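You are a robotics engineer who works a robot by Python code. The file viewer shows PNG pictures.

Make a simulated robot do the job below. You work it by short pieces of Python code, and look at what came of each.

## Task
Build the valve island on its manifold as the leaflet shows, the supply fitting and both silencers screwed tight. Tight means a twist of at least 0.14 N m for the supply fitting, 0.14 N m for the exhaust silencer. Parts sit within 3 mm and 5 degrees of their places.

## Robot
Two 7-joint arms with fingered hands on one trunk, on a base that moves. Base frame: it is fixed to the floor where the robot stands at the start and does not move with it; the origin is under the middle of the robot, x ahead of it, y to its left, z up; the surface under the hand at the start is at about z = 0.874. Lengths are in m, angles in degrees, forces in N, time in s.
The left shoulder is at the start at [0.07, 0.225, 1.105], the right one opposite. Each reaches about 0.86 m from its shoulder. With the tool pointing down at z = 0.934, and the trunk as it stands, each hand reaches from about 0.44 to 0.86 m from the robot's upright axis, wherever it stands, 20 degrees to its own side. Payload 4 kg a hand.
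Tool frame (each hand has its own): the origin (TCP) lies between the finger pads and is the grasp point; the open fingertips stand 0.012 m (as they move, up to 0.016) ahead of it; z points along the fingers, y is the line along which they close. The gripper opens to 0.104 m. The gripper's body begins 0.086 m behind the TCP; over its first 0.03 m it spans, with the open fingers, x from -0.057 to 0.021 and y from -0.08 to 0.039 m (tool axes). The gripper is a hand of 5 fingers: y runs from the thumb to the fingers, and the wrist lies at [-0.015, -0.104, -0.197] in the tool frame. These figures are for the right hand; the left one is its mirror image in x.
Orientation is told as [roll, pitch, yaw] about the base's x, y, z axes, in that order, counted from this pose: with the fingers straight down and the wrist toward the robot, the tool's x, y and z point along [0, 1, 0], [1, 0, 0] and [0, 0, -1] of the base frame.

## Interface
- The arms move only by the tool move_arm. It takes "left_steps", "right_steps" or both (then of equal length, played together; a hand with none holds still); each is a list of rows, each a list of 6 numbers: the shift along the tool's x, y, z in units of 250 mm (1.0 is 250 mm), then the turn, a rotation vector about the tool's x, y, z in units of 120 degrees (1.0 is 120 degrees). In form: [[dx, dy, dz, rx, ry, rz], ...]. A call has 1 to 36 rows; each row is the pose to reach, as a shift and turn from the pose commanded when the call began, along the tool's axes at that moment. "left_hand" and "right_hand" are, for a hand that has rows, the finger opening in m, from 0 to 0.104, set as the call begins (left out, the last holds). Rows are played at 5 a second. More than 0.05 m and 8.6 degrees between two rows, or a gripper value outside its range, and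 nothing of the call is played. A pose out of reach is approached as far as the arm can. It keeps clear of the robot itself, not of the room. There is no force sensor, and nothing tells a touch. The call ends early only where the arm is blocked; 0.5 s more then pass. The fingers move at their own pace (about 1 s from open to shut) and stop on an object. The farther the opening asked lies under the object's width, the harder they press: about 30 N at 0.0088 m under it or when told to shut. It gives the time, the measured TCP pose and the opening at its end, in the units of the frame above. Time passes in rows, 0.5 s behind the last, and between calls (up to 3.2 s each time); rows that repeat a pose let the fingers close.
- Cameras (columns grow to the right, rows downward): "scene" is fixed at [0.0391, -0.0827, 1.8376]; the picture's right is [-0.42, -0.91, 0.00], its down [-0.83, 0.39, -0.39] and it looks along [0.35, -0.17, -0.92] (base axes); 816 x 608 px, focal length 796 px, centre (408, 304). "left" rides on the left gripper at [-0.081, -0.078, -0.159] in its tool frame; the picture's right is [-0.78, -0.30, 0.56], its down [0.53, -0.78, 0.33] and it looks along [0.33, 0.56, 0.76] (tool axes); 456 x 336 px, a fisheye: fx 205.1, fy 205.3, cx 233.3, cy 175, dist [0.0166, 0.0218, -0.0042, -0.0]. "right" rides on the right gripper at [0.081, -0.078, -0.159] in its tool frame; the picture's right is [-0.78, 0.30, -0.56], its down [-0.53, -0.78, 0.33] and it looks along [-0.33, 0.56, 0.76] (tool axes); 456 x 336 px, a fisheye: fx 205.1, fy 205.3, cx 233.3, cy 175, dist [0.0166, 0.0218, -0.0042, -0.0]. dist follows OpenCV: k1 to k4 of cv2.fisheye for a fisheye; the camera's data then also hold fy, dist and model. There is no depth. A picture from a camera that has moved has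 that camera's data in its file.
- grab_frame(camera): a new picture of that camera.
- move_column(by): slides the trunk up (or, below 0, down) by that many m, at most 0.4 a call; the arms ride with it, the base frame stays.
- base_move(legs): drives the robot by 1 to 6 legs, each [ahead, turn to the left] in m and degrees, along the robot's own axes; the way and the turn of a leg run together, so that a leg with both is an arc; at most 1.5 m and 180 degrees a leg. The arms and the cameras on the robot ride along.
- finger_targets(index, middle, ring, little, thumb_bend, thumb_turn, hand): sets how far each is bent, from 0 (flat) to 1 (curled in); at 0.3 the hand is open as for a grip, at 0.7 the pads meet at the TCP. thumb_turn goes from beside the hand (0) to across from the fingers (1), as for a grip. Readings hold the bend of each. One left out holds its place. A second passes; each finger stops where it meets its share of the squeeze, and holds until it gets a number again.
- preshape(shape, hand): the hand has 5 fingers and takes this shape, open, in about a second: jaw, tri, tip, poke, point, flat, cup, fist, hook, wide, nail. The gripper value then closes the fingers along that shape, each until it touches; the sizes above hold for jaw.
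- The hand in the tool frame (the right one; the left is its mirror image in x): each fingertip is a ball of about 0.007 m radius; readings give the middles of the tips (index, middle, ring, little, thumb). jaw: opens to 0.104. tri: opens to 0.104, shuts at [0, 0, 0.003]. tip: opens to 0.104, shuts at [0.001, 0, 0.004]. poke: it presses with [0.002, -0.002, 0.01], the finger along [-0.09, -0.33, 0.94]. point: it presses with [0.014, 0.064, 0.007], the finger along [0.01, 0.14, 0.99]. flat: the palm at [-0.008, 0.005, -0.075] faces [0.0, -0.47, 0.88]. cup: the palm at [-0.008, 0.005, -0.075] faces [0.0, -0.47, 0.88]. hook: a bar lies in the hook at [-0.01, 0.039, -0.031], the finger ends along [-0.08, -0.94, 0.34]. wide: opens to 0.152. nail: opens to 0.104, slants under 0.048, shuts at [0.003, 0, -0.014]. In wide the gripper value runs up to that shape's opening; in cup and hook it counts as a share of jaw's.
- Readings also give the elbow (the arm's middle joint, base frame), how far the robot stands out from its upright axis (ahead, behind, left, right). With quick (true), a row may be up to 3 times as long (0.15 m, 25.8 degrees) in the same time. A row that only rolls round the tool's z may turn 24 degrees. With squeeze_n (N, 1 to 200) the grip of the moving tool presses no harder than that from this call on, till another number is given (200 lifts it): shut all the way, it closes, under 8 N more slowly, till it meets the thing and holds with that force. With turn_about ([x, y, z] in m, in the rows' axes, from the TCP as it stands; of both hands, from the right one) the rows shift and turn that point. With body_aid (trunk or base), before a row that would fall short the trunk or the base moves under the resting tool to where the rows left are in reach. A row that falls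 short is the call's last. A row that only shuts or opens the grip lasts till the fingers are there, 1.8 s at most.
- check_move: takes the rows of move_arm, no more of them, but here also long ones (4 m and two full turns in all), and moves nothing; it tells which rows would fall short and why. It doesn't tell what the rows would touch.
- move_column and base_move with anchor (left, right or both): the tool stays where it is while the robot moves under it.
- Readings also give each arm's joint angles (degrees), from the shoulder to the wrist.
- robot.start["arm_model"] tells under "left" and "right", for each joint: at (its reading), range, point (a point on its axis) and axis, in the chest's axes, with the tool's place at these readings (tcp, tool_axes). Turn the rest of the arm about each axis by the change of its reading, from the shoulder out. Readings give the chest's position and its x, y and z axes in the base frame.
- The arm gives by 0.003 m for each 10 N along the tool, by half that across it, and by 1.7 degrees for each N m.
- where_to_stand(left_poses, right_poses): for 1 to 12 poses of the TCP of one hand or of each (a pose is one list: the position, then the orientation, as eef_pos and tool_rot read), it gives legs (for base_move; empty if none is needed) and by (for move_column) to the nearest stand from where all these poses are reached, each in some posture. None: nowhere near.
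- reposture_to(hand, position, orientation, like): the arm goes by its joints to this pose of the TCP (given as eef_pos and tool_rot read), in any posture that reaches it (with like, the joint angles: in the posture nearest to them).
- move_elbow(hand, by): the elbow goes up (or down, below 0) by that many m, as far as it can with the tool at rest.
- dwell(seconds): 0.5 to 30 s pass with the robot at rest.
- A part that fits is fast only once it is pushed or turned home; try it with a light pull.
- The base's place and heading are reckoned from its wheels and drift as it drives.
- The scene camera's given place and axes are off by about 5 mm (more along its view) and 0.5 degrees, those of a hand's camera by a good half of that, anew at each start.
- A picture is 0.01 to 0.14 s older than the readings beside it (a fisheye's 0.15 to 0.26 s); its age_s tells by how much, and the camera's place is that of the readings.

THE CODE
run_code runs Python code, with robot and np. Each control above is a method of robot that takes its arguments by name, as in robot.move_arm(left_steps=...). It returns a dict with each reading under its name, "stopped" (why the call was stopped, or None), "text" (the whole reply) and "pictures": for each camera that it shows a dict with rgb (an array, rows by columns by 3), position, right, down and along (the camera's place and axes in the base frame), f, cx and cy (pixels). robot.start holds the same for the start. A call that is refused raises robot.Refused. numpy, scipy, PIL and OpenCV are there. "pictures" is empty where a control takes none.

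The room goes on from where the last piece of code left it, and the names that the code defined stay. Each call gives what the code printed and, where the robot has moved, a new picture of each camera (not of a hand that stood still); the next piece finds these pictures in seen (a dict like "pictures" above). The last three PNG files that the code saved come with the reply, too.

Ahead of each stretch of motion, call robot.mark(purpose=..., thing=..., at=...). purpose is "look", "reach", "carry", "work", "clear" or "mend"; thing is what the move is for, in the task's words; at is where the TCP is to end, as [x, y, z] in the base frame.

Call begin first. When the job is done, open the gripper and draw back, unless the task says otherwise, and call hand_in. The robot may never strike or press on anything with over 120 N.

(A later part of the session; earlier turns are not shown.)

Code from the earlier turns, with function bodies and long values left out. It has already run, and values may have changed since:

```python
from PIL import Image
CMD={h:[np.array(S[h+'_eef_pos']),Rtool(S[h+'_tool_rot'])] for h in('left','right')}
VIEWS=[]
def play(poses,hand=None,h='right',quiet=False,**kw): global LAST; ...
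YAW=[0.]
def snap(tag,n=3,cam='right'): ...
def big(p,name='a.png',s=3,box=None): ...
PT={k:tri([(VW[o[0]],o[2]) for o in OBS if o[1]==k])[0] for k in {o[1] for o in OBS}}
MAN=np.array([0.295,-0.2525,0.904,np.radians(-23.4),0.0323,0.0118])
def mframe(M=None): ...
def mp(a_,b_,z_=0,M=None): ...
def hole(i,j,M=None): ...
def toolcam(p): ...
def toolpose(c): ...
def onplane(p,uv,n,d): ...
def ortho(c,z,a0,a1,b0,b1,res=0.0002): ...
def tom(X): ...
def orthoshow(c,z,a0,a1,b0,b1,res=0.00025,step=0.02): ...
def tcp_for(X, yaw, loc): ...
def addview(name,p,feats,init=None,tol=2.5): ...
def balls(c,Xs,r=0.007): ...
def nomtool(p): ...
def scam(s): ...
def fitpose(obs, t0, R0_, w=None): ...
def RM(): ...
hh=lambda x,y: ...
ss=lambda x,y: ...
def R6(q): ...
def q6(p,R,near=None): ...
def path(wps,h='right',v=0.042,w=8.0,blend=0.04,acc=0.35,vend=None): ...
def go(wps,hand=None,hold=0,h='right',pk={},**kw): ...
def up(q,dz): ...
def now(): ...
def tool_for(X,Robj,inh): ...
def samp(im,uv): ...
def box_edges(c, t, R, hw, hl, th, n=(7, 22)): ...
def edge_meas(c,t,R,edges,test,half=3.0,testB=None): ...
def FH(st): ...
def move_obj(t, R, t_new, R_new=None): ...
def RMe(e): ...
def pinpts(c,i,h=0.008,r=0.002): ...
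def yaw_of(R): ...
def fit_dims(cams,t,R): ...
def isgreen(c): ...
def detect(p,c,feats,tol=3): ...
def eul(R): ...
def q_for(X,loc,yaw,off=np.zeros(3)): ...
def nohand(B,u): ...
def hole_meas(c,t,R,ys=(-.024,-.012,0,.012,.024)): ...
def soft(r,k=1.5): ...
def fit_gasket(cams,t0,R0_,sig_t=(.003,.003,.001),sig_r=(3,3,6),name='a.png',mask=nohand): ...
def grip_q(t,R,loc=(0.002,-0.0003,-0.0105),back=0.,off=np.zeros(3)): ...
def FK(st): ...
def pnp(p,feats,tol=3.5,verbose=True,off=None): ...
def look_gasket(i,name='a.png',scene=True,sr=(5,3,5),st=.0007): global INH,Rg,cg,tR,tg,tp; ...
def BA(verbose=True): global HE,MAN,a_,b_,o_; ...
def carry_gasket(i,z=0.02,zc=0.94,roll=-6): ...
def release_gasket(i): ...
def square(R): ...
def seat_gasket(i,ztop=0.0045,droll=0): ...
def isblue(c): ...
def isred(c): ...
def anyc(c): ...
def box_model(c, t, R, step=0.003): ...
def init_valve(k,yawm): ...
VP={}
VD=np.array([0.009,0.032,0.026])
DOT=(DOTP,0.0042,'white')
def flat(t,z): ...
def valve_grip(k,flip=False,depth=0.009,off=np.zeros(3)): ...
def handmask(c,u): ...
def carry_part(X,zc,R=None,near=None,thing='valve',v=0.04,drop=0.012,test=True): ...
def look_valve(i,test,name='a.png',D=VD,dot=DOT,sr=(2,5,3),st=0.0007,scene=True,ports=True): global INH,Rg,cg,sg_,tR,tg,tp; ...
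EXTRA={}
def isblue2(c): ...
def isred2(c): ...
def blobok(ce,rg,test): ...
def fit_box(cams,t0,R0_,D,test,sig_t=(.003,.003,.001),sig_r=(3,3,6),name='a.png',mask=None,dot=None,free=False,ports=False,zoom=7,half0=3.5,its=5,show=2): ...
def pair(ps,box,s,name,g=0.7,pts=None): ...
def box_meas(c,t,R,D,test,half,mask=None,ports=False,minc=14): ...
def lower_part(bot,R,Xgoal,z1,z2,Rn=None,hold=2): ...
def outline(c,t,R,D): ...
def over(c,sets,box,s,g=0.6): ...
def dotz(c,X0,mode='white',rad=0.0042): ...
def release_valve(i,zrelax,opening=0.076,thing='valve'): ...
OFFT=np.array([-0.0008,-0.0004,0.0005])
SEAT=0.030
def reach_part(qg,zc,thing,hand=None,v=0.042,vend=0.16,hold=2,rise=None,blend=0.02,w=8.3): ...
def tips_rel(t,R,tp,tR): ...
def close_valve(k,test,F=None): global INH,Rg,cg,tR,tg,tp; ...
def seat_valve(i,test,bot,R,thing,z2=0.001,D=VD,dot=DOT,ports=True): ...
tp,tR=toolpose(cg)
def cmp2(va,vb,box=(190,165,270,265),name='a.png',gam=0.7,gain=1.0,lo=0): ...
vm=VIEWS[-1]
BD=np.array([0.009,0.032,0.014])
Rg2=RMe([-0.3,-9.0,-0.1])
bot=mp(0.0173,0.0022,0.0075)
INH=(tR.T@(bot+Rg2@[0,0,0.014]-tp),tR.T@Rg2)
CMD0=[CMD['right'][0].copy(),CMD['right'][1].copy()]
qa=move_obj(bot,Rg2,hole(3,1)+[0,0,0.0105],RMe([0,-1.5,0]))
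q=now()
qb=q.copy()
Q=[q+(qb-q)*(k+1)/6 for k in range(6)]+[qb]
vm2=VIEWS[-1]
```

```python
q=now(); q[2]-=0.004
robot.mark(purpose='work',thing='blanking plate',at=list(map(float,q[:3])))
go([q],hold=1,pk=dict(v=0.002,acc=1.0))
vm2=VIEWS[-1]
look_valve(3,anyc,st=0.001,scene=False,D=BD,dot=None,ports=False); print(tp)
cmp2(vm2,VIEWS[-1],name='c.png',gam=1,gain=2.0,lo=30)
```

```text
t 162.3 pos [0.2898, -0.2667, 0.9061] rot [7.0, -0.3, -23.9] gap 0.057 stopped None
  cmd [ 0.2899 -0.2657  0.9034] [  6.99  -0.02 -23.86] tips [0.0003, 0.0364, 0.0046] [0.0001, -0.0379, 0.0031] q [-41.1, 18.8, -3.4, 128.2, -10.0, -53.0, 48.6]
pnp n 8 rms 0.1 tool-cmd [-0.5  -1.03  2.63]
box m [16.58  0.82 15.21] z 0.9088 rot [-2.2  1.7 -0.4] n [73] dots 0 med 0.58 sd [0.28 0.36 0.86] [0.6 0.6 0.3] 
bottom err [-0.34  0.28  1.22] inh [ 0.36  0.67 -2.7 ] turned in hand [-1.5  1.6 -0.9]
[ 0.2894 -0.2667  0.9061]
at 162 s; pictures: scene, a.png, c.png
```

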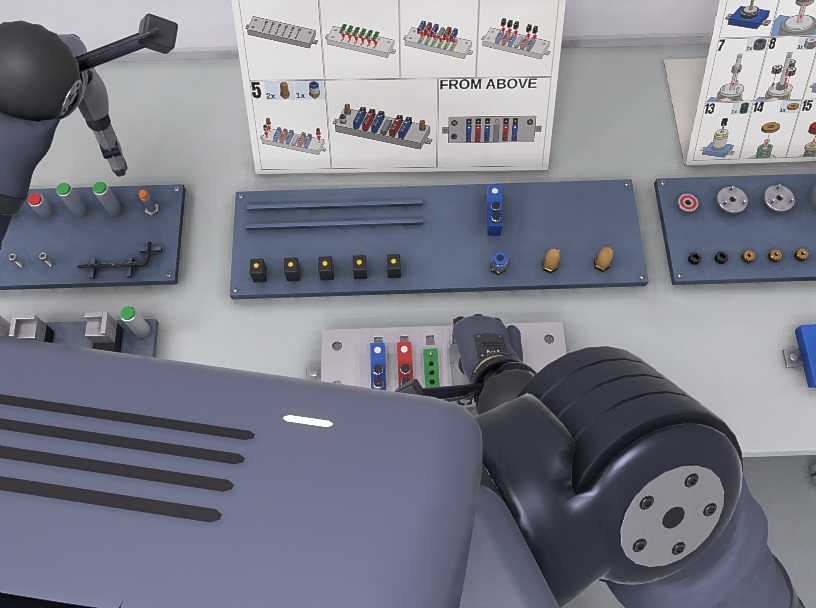

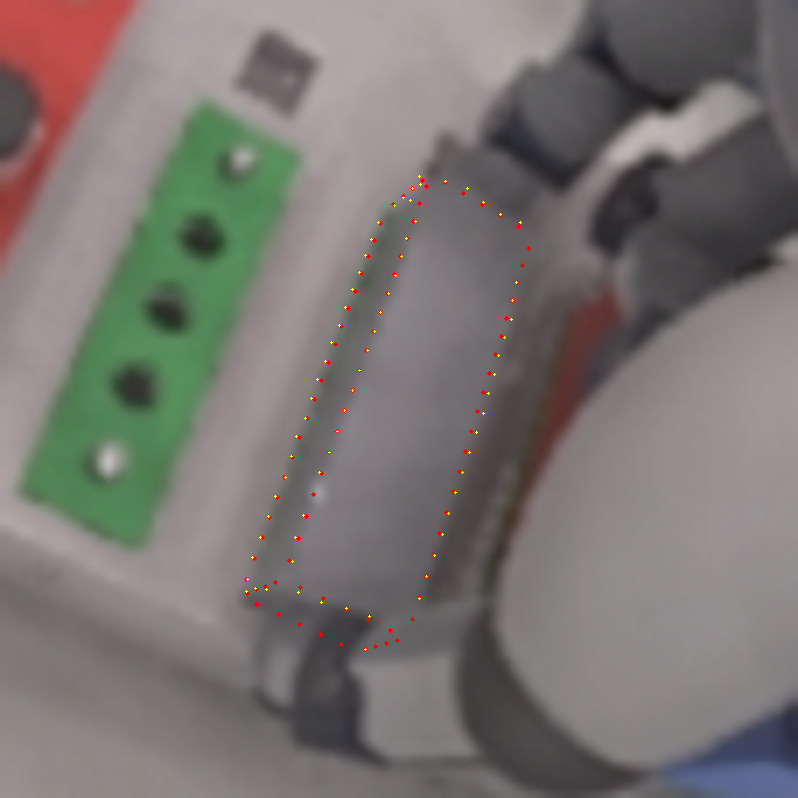

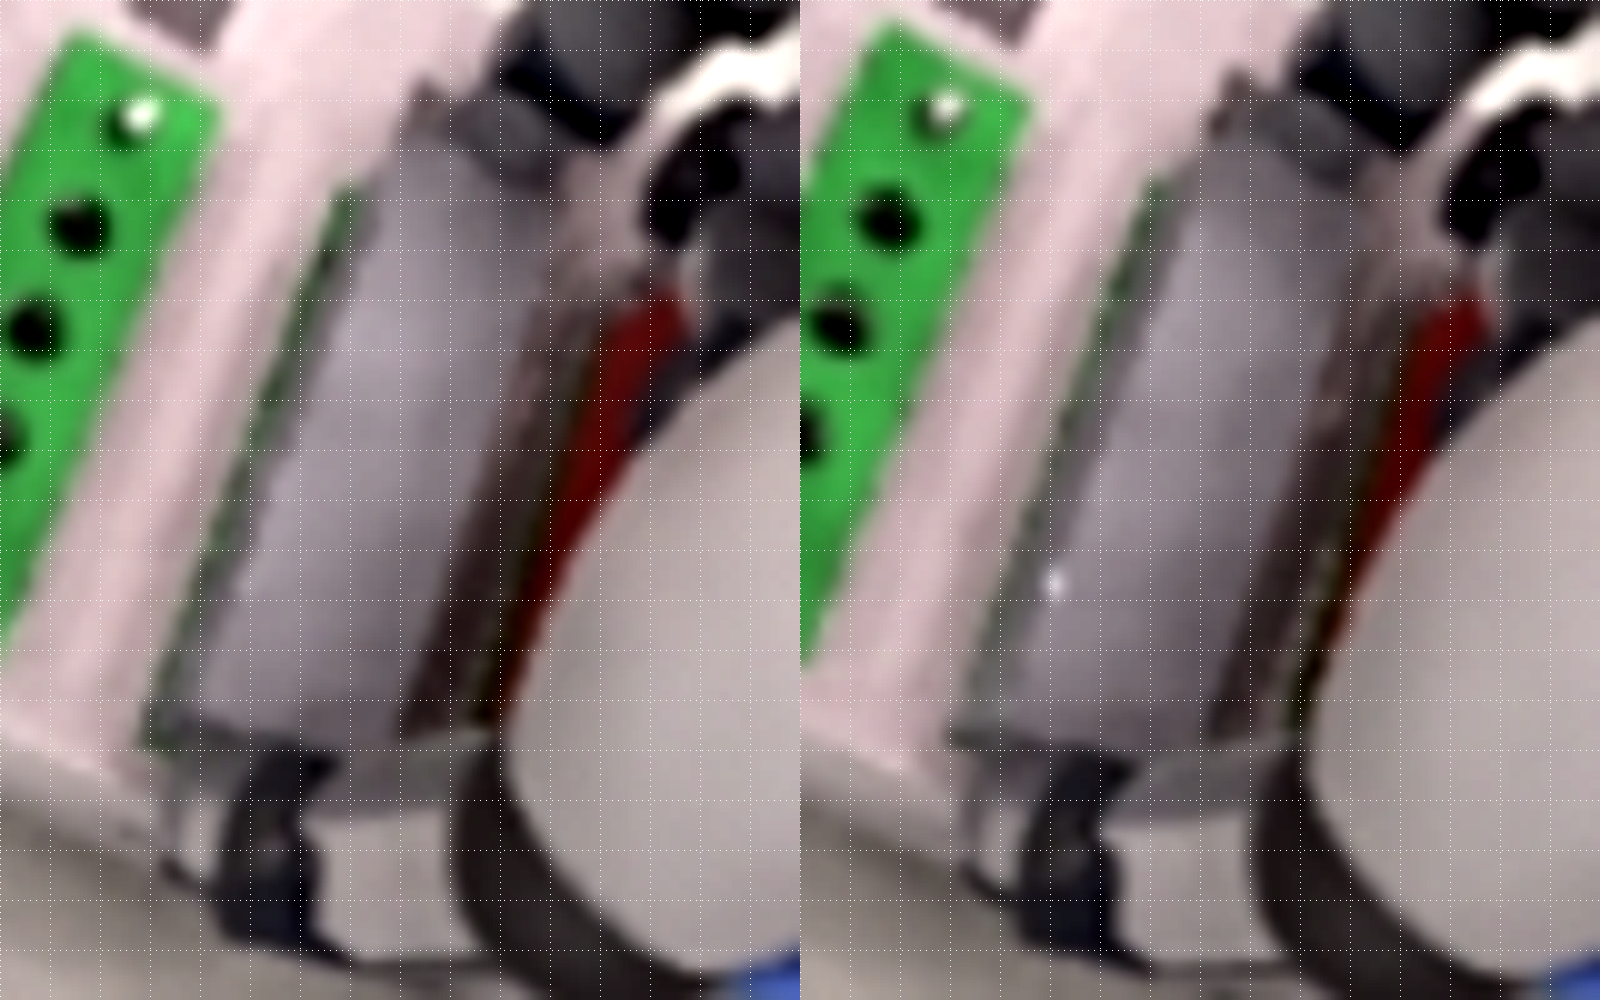

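```python
release_valve(3,0.9062,thing='blanking plate')
qg=valve_grip('blueB',depth=0.0105,off=OFFT+RM()@[0.0,0.0,0]); print(qg)
reach_part(qg,0.955,'blue valve',rise=0.965)
v=snap('pre'); F={f'c{k}':('yellow',0.0042,0.25) for k in range(5)}; F['blueB']=('white',0.0042,0.25)
cg=pnp(v,F,3,off=OFFT); tp,tR=toolpose(cg); sg_=scam(snap('s',cam='scene'))
t,R=VP['blueB']
tg,Rg=fit_box([cg],t,R,VD,isblue,(.001,.001,.0005),(1,1,2),'a.png',dot=DOT,ports=True,mask=handmask)
print(tips_rel(tg,Rg,tp,tR),tips_rel(t,R,tp,tR)); big(v,'b.png',3)
big(sg_,'c.png',6,(310,310,580,420))
```

```text
t 163.3 pos [0.289, -0.2656, 0.9061] rot [6.9, 0.0, -23.9] gap 0.0756 stopped None
  cmd [ 0.2899 -0.2657  0.9062] [  6.99  -0.02 -23.86] tips [-0.0001, 0.0449, 0.0036] [-0.0002, -0.0466, 0.0037] q [-41.1, 18.9, -3.4, 128.4, -9.8, -53.4, 48.4]
[  0.4781  -0.4166   0.8963 -25.9394   0.       0.    ]
t 166.4 pos [0.4778, -0.417, 0.8955] rot [0.1, 0.1, -25.9] gap 0.0761 stopped None
  cmd [ 0.4781 -0.4166  0.8963] [  0.     0.   -25.94] tips [-0.0001, 0.0449, 0.0036] [-0.0002, -0.0466, 0.0037] q [-4.5, 31.7, -1.5, 95.8, 10.7, -58.4, 36.2]
pnp n 2 rms 0.09 tool-cmd [-1.21 -0.16  1.03]
box m [ 79.85 231.95  10.63] z 0.9042 rot [-0.6  1.5 -3. ] n [69] dots 1 med 0.47 sd [0.21 0.19 0.41] [0.4 0.3 0.2] 
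[[ -0.2  44.9 -10.1]
 [  0.9 -46.6 -11. ]] [[  0.1  45.2 -10.7]
 [  0.3 -46.3 -10.5]]
at 166 s; pictures: scene, right, a.png, b.png, c.png
```

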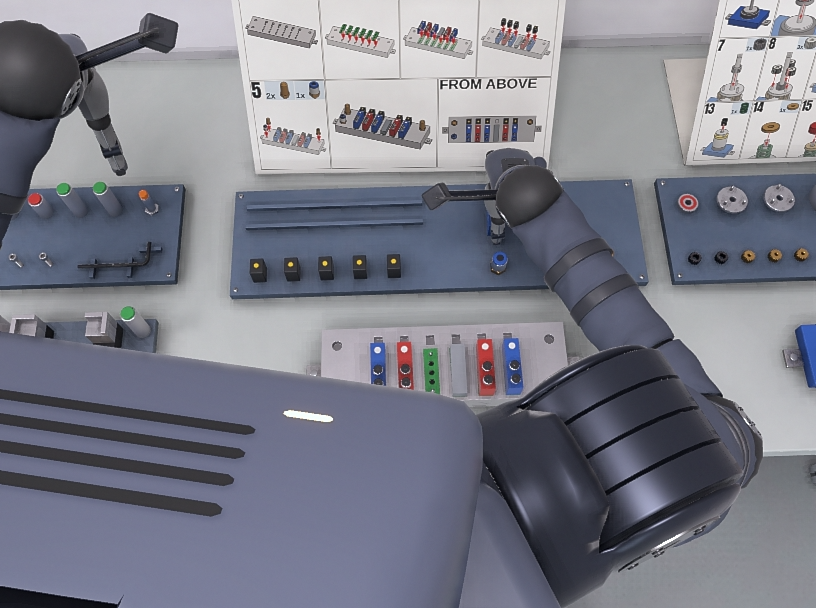

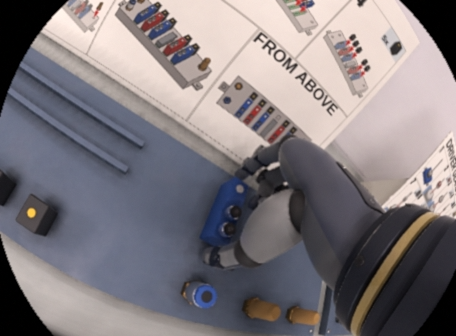

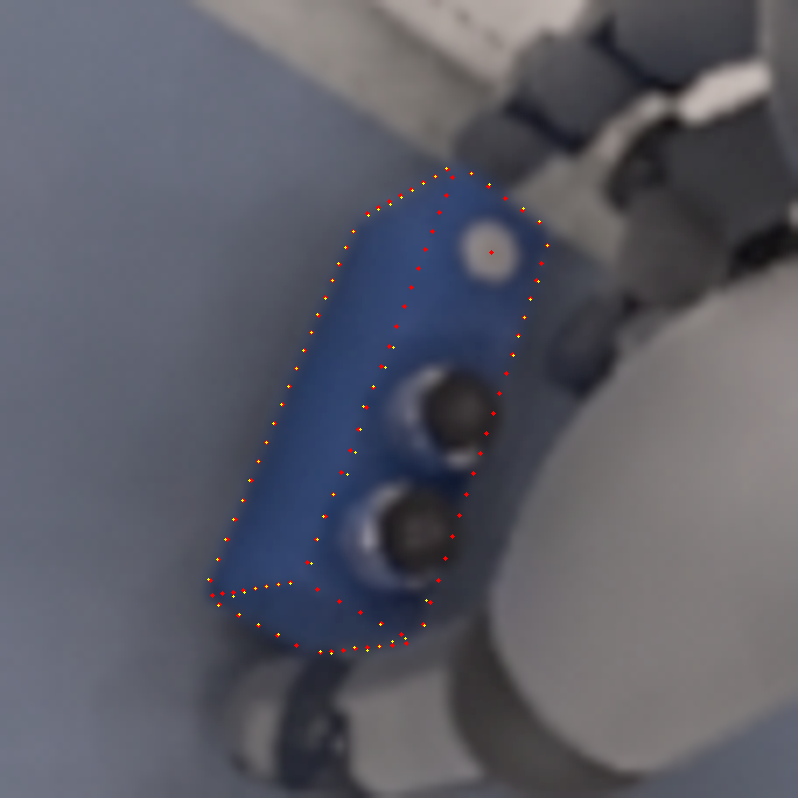

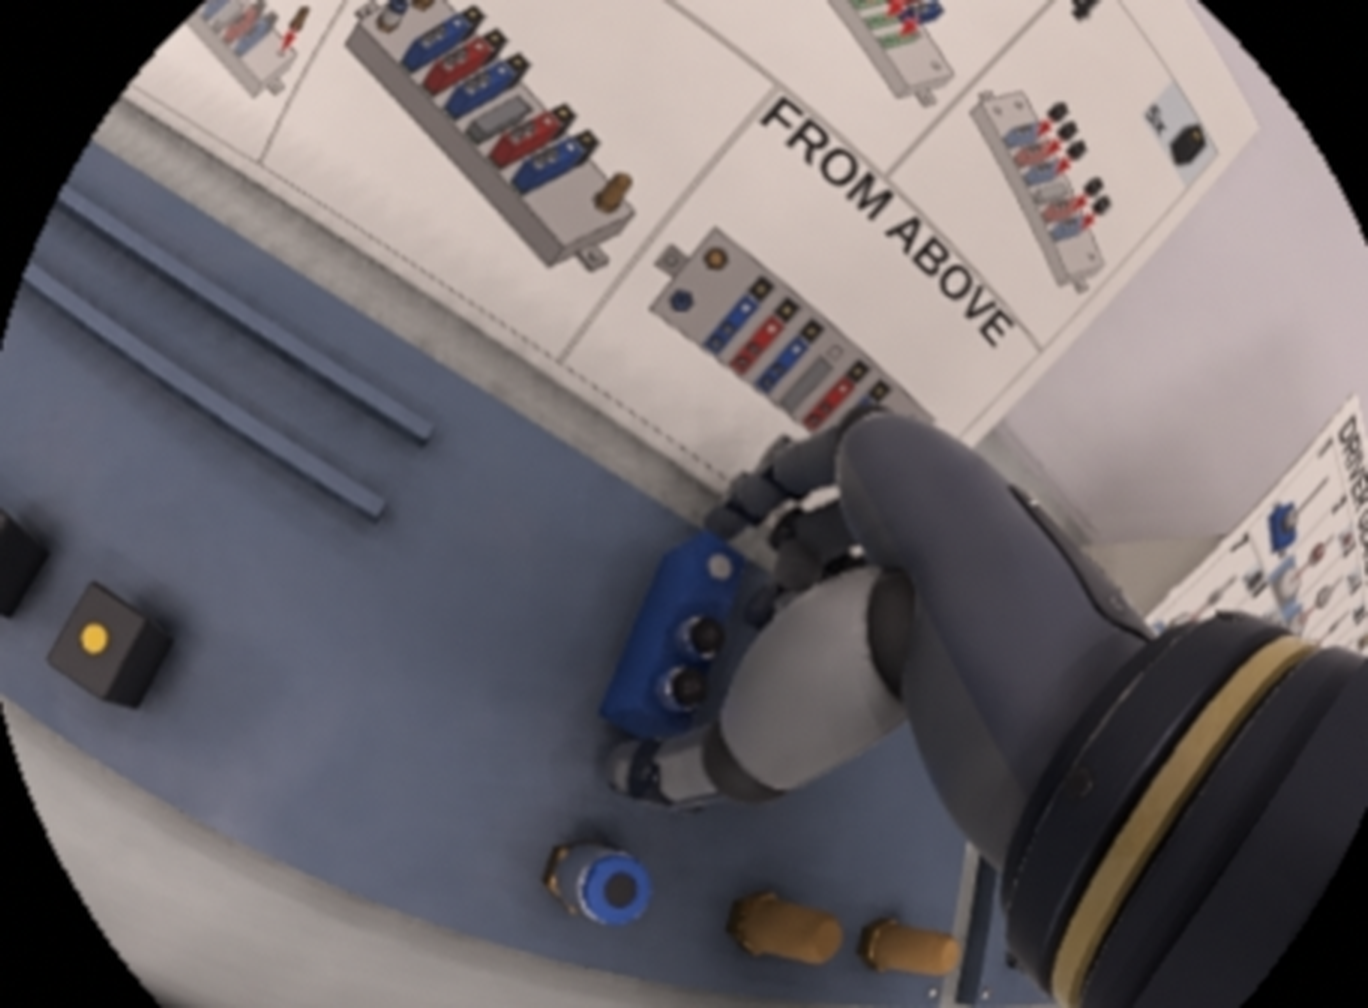

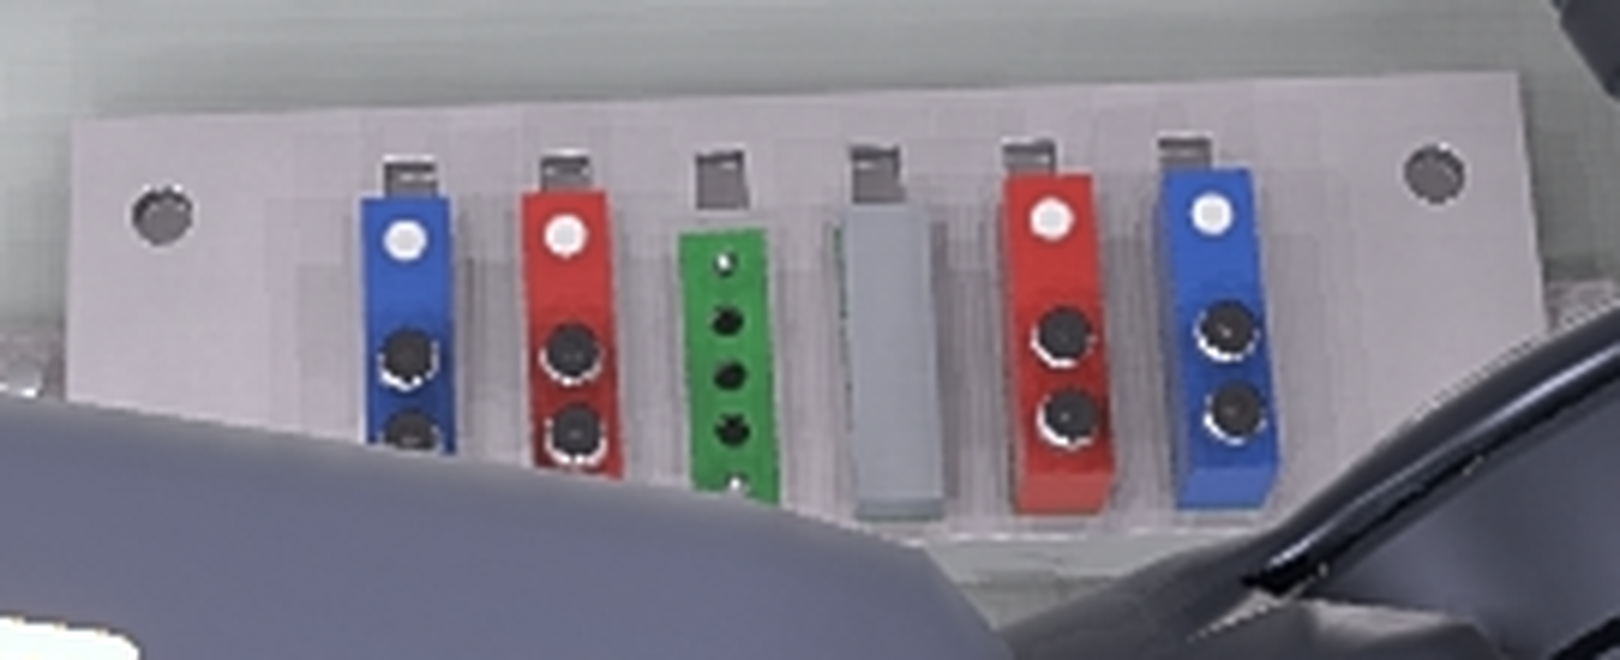

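```python
r=close_valve('blueB',isblue,{f'c{k}':('yellow',0.0042,0.25) for k in range(5)})
for i in (0,1,4,5):
    PT[f'v{i}']=hole(i,1)+RM()@DOT[0]+[0,0,0.0302]; EXTRA[f'v{i}']=('white',0.0042,0.4)
if 0.056<r['right_finger_gap']<0.062:
    INH=(INH[0]+[-0.0005,0.0003,0.0005],INH[1]); INH=(INH[0],np.diag([-1,1,-1.]))
    carry_part(hole(2,1)+[0,0,SEAT+0.013],0.96,near=-23,thing='blue valve')
    look_valve(2,isblue2,st=0.0015,scene=False)
    big(VIEWS[-1],'b.png',3)
```

```text
t 167.9 pos [0.4778, -0.4171, 0.8958] rot [0.1, 0.1, -25.9] gap 0.0596 stopped None
  cmd [ 0.4781 -0.4166  0.8963] [  0.     0.   -25.94] tips [0.0001, 0.0356, 0.0036] [-0.0002, -0.0376, 0.002] q [-4.6, 31.7, -1.5, 95.9, 10.7, -58.4, 36.2]
pnp n 1 rms 0.04 tool-cmd [-0.93  0.13  0.88]
box m [ 79.58 230.48  10.39] z 0.904 rot [-0.7  2.2 -2.6] n [62] dots 1 med 0.45 sd [0.21 0.21 0.42] [0.4 0.3 0.2] 
inh [-0.28 -1.49 -6.8 ] [0.6 2.2 0.2]
13 rows [  0.3048  -0.2352   0.9299 -23.4244   0.       0.    ]
t 170.7 pos [0.3031, -0.2346, 0.9302] rot [0.0, 0.2, -23.5] gap 0.0596 stopped None
  cmd [ 0.3048 -0.2352  0.9299] [  0.     0.   -23.42] tips [0.0001, 0.0356, 0.0036] [-0.0002, -0.0376, 0.002] q [-32.7, 20.0, -15.0, 131.7, -20.2, -70.4, 51.6]
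pnp n 7 rms 0.12 tool-cmd [-2.17 -0.77  0.43]
box m [-16.85  -1.02  42.36] z 0.9359 rot [-0.8  1.9 -0.5] n [65] dots 1 med 0.3 sd [0.34 0.34 0.72] [0.6 0.3 0.3] 
bottom err [-1.21 -1.37 16.37] inh [-0.01 -1.14 -5.63] turned in hand [0.6 2.  0.5]
at 171 s; pictures: scene, right, g.png, a.png, b.png
```

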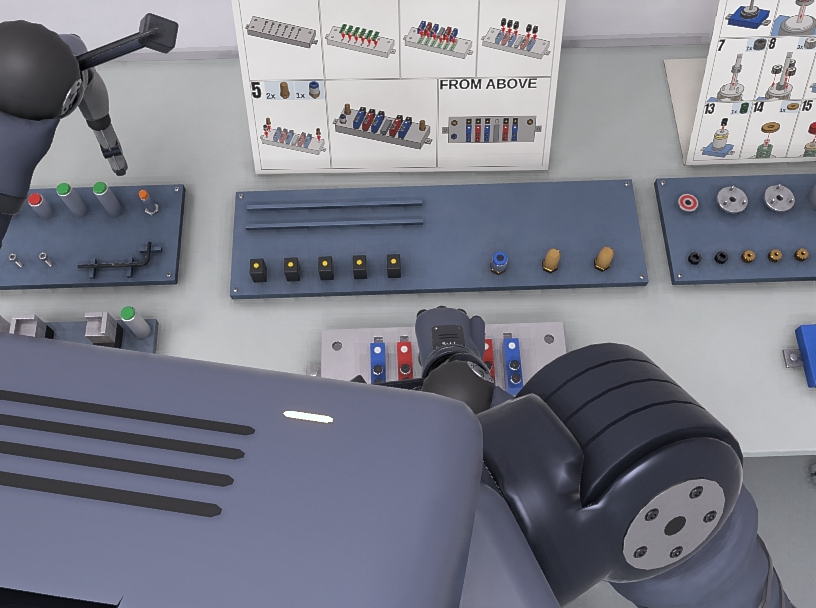

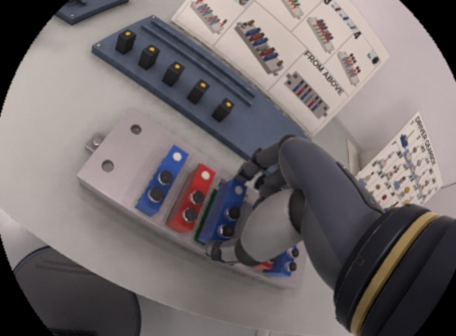

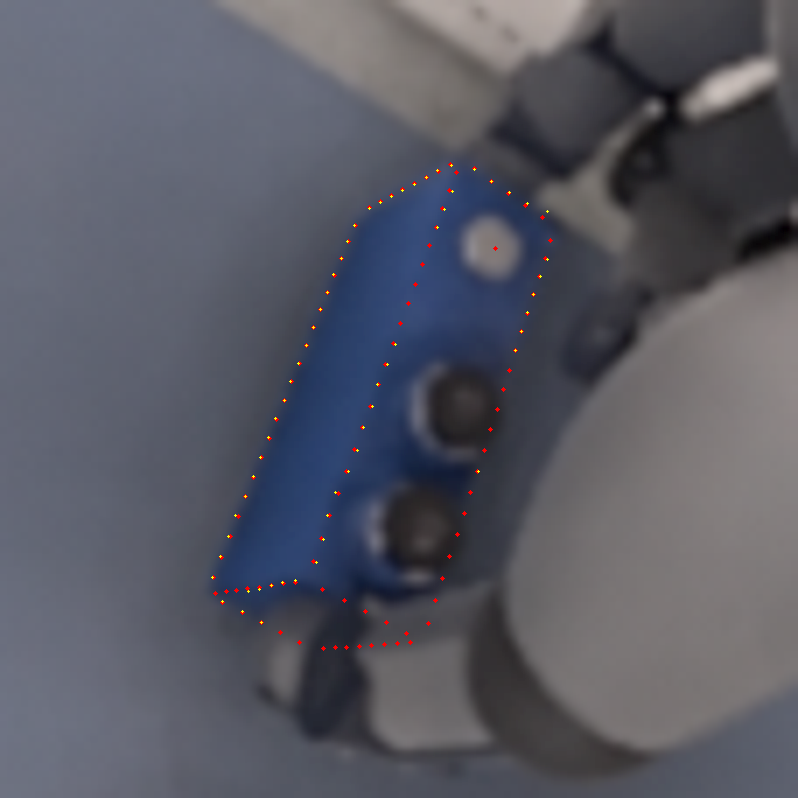

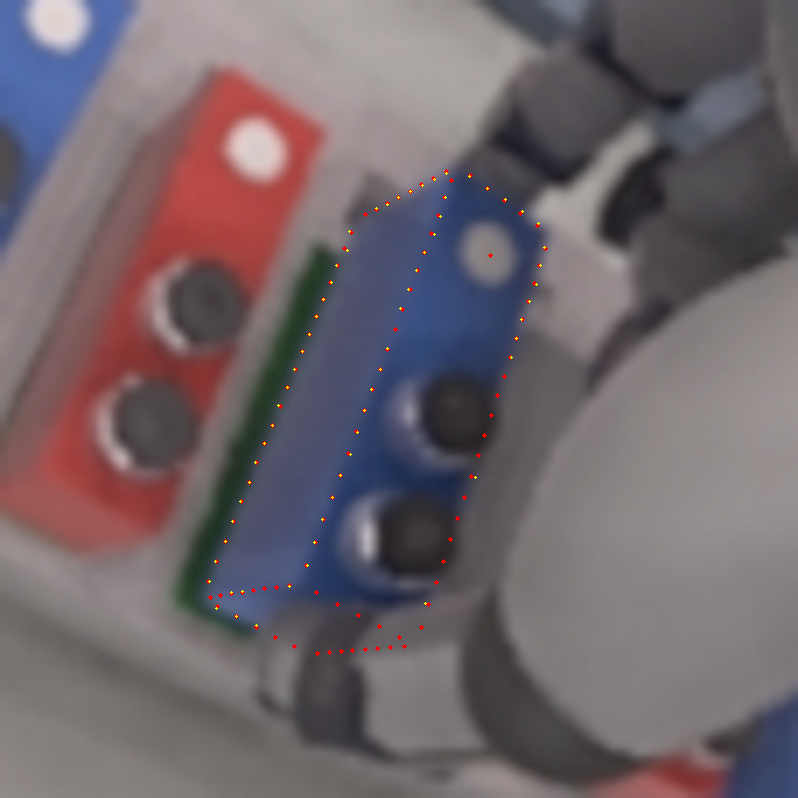

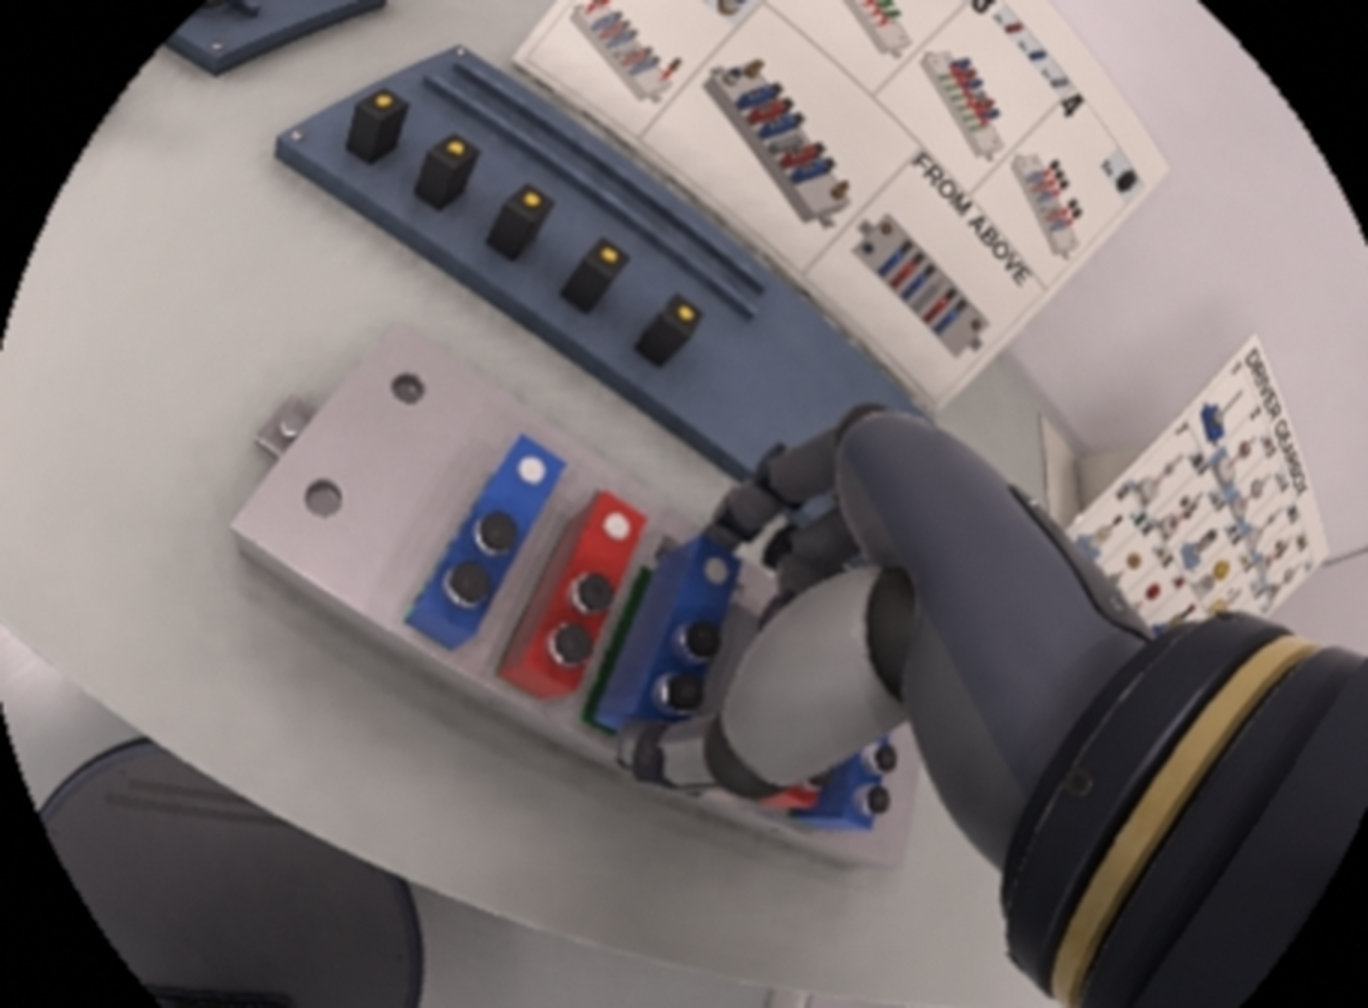

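```python
q=now(); qa=q.copy(); qa[:3]+=RM()@[0.0009,0.0005,-0.0055]; qa[3]+=0.3
robot.mark(purpose='carry',thing='blue valve',at=list(map(float,qa[:3]-[0,0,0.008])))
Q=[q+(qa-q)*k for k in (0.4,0.8,1,1)]
r=play([(x[:3],R6(x)) for x in Q]); YAW[0]=qa[3]
look_valve(2,isblue2,st=0.0005,scene=False)
print(tom(tg+RMe([-0.5,0.3,0])@[0,0,-0.026])*1000)
```

```text
t 172.0 pos [0.3052, -0.2374, 0.9245] rot [0.0, 0.2, -23.0] gap 0.0583 stopped None
  cmd [ 0.3049 -0.2363  0.9244] [  0.     0.   -23.12] tips [0.0001, 0.0356, 0.0036] [-0.0002, -0.0384, 0.0031] q [-32.4, 20.3, -15.0, 130.6, -19.8, -69.3, 51.6]
pnp n 7 rms 0.11 tool-cmd [-0.67 -0.41  0.75]
box m [-16.97   0.61  37.23] z 0.9308 rot [-0.1  0.7  0.4] n [62] dots 1 med 0.38 sd [0.2  0.26 0.43] [0.7 0.3 0.3] 
bottom err [-0.77  0.55 11.24] inh [ 0.11 -1.24 -5.68] turned in hand [-0.6 -1.3 -0.4]
[-17.1106   0.3812  11.2352]
at 172 s; pictures: scene, right, a.png
```

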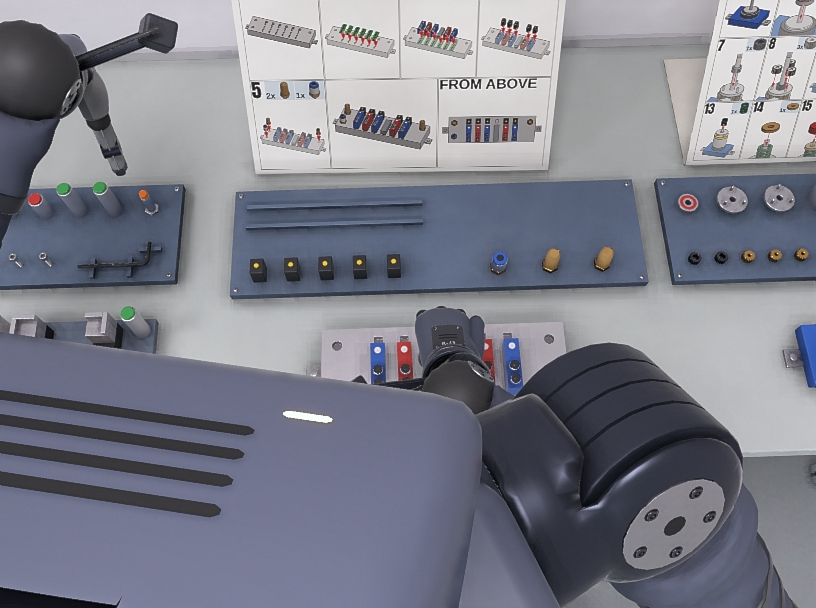

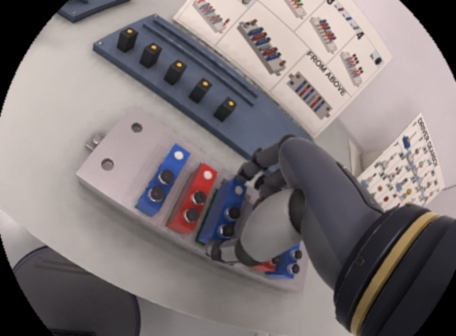

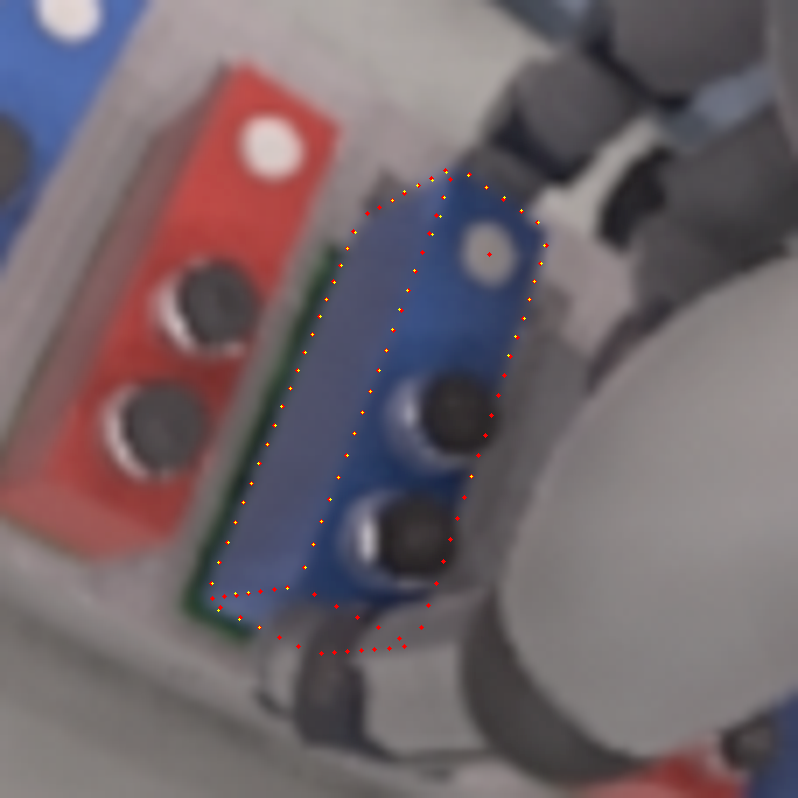

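```python
q=now(); qa=q.copy(); qa[:3]+=RM()@[0.0005,-0.0003,-0.002]; qa[3]-=0.2; qb=up(qa,-0.0088)
Q=[qa]+[qa+(qb-qa)*(k+1)/5 for k in range(5)]+[qb]
r=play([(x[:3],R6(x)) for x in Q]); YAW[0]=qa[3]
look_valve(2,isblue2,st=0.0015,scene=False); print(tp)
for j in (0,1,2): print(j,dotz(cg,hole(j,1)+RM()@DOT[0]+[0,0,0.030]))
```

```text
t 173.5 pos [0.3056, -0.2365, 0.9173] rot [0.1, -0.1, -23.5] gap 0.0568 stopped None
  cmd [ 0.3044 -0.2366  0.9136] [  0.     0.   -23.32] tips [-0.0014, 0.0338, 0.0036] [0.0011, -0.0394, 0.0032] q [-32.7, 19.8, -15.0, 129.1, -20.7, -67.7, 52.4]
pnp n 7 rms 0.06 tool-cmd [-0.9  -0.2   4.05]
box m [-16.18  -0.12  30.67] z 0.9242 rot [-1.3  2.8 -1.5] n [49] dots 1 med 0.43 sd [0.34 0.37 0.72] [0.8 0.4 0.3] 
bottom err [-0.97 -0.66  4.7 ] inh [-0.28 -1.36 -6.62] turned in hand [1.3 2.1 1.5]
[ 0.3035 -0.2368  0.9176]
0 (np.float64(0.18), array([-0.08, -0.07]))
1 (np.float64(-0.02), array([0.  , 0.01]))
2 (np.float64(0.68), array([-0.31, -0.65]))
at 174 s; pictures: scene, right, a.png
```

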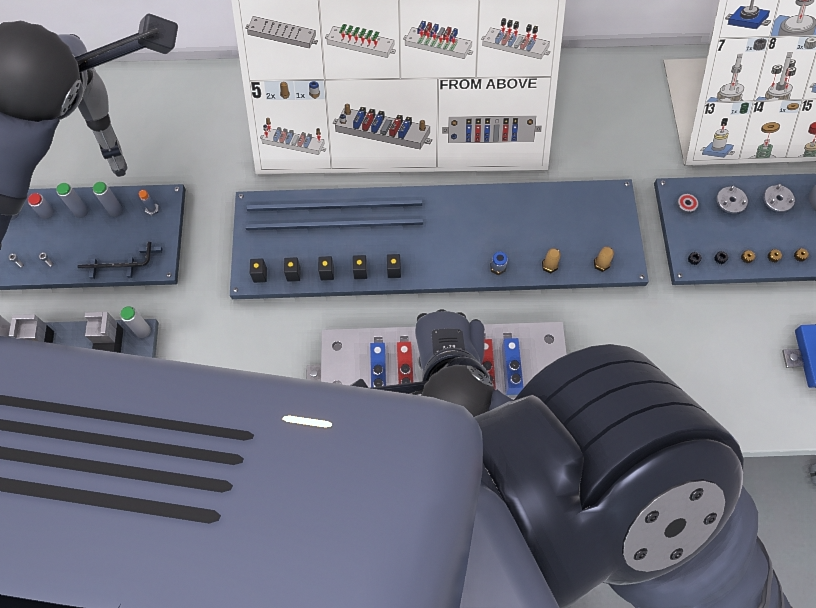

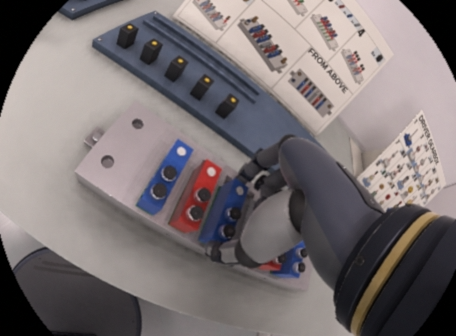

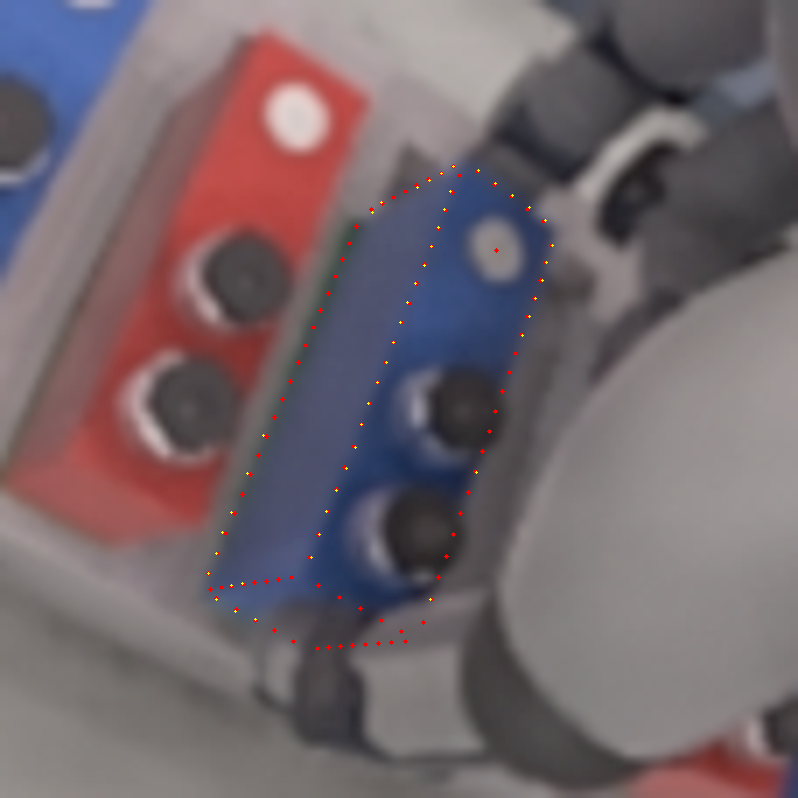

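```python
FC={f'c{k}':('yellow',0.0042,0.25) for k in range(5)}
gs=[v for v in VIEWS if v['tag']=='g']; print([ (np.round(v['cmd'][0],3)) for v in gs][-7:])
cR=pnp(gs[-6],FC,3,off=OFFT); cK=pnp(gs[-2],FC,3,off=OFFT); sg_=scam(snap('s',cam='scene'))
def isdark(c): return (c.max(-1)<100)&(c[...,2]<1.2*c[...,0]+4)
CP={}
for k in range(5):
    cams=[cR,sg_,cg]+([cK] if k>=2 else [])
    CP[k]=fit_box(cams,PT[f'c{k}']-[0,0,0.001],RM(),[0.0085,0.0095,0.028],isdark,(.002,.002,.002),(0.2,0.2,3),f'k{k}.png',dot=(np.array([0,0,0.001]),0.0042,'yellow'),free=True,mask=handmask,show=3,zoom=14,half0=2.4)
Image.fromarray(np.vstack([np.array(Image.open(f'k{k}.png').resize((1800,600))) for k in (1,3)])).save('a.png')
```

```text
[array([ 0.571, -0.129,  0.895]), array([ 0.47 , -0.451,  0.896]), array([ 0.416, -0.575,  0.896]), array([ 0.513, -0.37 ,  0.887]), array([ 0.513, -0.37 ,  0.887]), array([ 0.478, -0.417,  0.896])]
pnp n 4 rms 0.07 tool-cmd [-1.66 -0.75  1.02]
pnp n 2 rms 0.08 tool-cmd [-0.91  0.67  0.67]
box m [-239.92  151.6    11.35] z 0.9049 rot [ 0.  -0.  -0.2] n [23, 33, 28] dots 3 med 0.23 sd [0.12 0.15 0.25] [0.2 0.2 0.5] ('D', array([ 8.37, 10.75, 28.37]), 'dot', array([ 0.03, -0.07,  1.58]), array([ 0.1 ,  0.06, -0.09]))
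box m [-195.06  151.39   11.34] z 0.9049 rot [ 0.  -0.  -0.2] n [13, 30, 25] dots 3 med 0.24 sd [0.13 0.23 0.34] [0.2 0.2 0.6] ('D', array([ 8.22, 10.75, 27.69]), 'dot', array([0.1 , 0.22, 1.5 ]), array([0.01, 0.1 , 0.06]))
box m [-150.08  151.51   11.56] z 0.9051 rot [-0.   0.   1.1] n [7, 30, 22, 10] dots 3 med 0.19 sd [0.11 0.17 0.33] [0.2 0.2 0.6] ('D', array([ 8.56, 10.63, 28.55]), 'dot', array([0.01, 0.03, 1.32]), array([ 0.1 ,  0.04, -0.  , -0.06]))
box m [-105.09  151.4    11.76] z 0.9053 rot [ 0.  -0.  -0.2] n [0, 25, 16, 11] dots 4 med 0.21 sd [0.11 0.19 0.38] [0.2 0.2 0.6] ('D', array([ 8.42, 10.76, 28.34]), 'dot', array([-0.02,  0.23,  0.96]), array([0.  , 0.02, 0.06, 0.02]))
box m [-59.93 151.45  11.38] z 0.905 rot [ 0.  -0.1 -0.9] n [3, 29, 29, 6] dots 3 med 0.28 sd [0.09 0.17 0.25] [0.2 0.2 0.5] ('D', array([ 8.79, 10.95, 27.83]), 'dot', array([-0.17,  0.1 ,  1.45]), array([ 0.  ,  0.01, -0.17,  0.12]))
at 174 s; pictures: a.png
```

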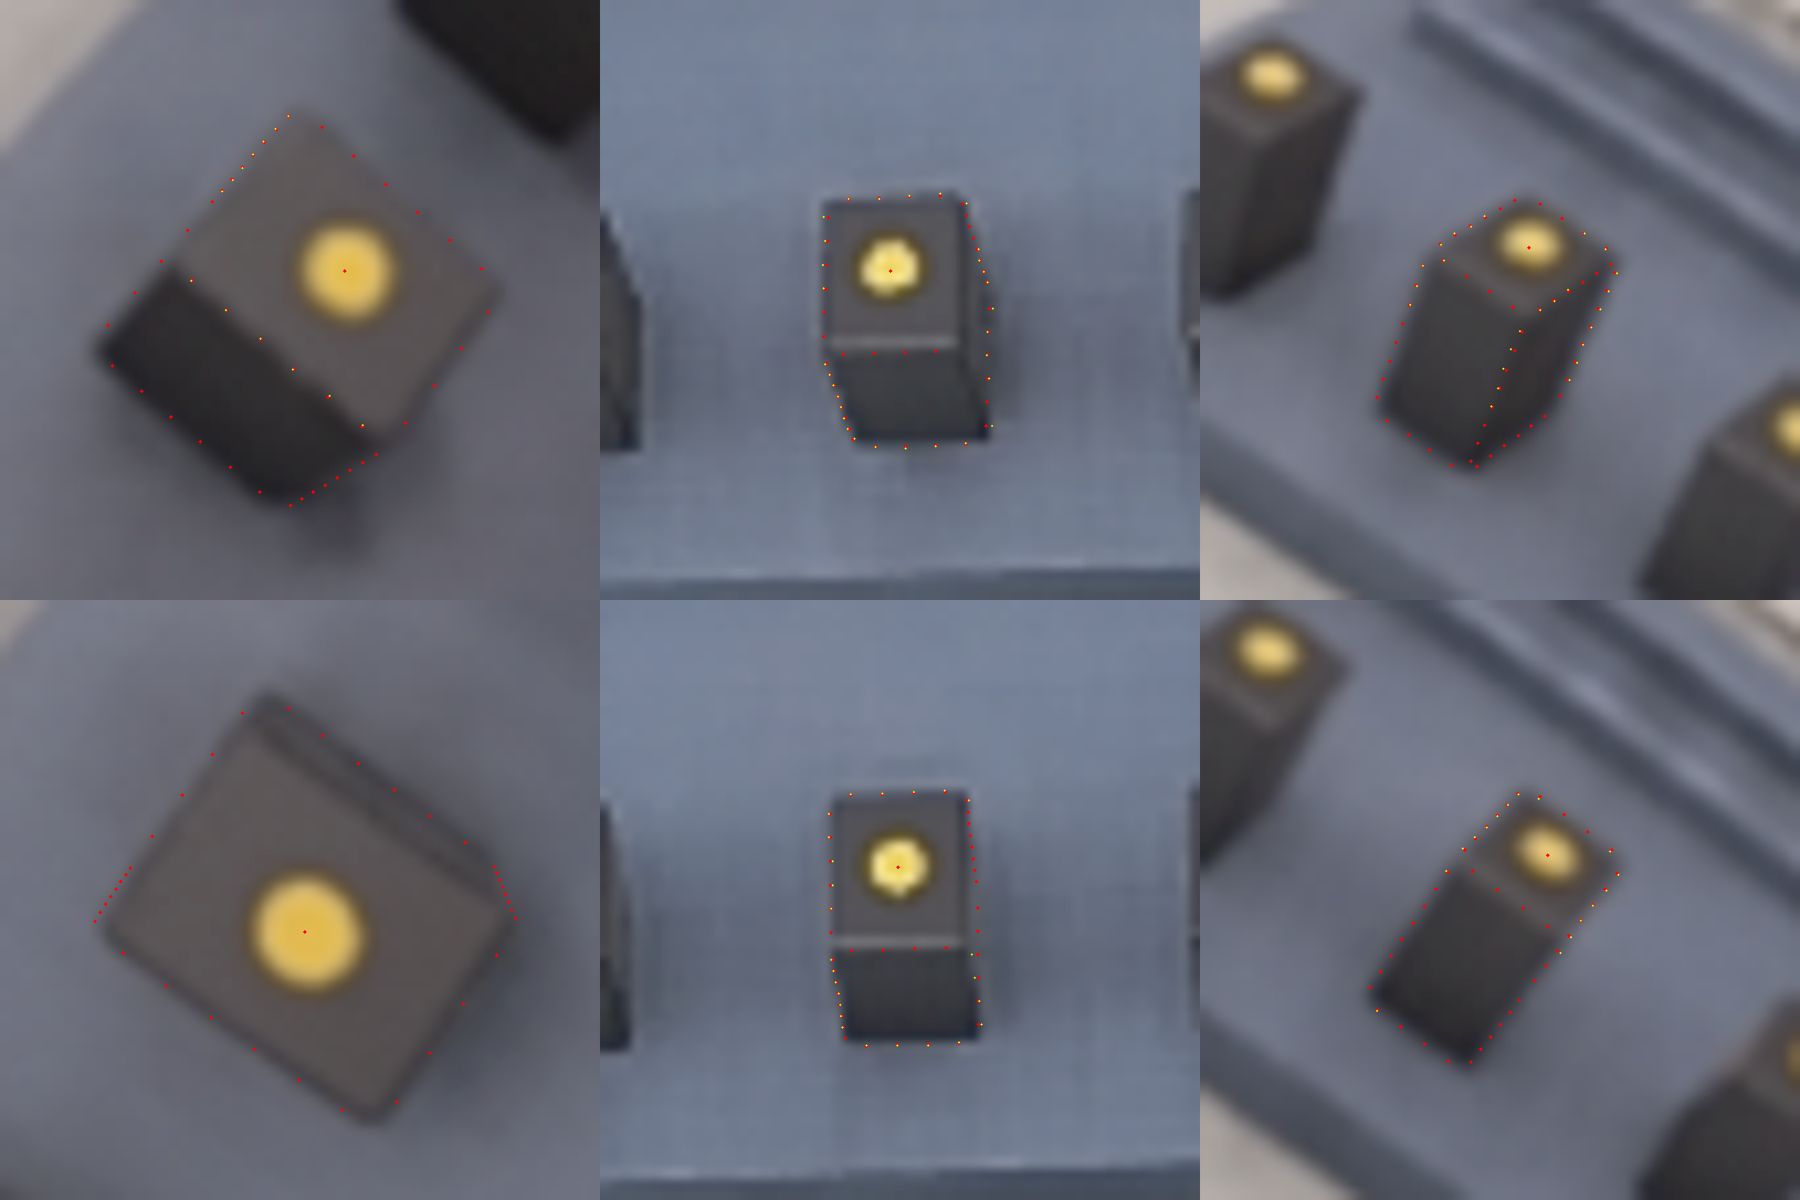

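```python
ms=[v for v in VIEWS if v['tag']=='m']
print([ (i,np.round(tom(v['cmd'][0])*1000)) for i,v in enumerate(ms)][-16:])
def PN(v,st): 
    F=FK(st); F.update(FC); return pnp(v,F,3)
c5=PN(ms[-13],[2,3,4]); c4=PN(ms[-10],[2,3]); c3=PN(ms[-8],[2])
ims=[orthoshow(c,MAN[2],-0.03,0.07,0.025,0.06,0.00007,0.01) for c in (c5,c4,sg_)]
Image.fromarray(np.vstack(ims)).save('a.png')
```

```text
[(19, array([-85.,  -2.,  20.])), (20, array([-51.,   1.,  37.])), (21, array([-51.,   2.,  22.])), (22, array([-51.,   2.,  19.])), (23, array([81.,  1., 35.])), (24, array([81., -1., 20.])), (25, array([48.,  0., 36.])), (26, array([49., -0., 20.])), (27, array([16.,  1., 27.])), (28, array([15.,  2., 12.])), (29, array([16.,  0., 22.])), (30, array([15.,  0., 14.])), (31, array([15.,  0., 10.])), (32, array([-18.,   2.,  36.])), (33, array([-18.,   2.,  31.])), (34, array([-17.,   2.,  20.]))]
pnp n 6 rms 0.07 tool-cmd [-1.23 -0.35  4.93]
pnp n 11 rms 0.1 tool-cmd [-0.6  -0.43  0.64]
pnp n 8 rms 0.08 tool-cmd [-2.22 -1.25  0.58]
at 174 s; pictures: a.png
```

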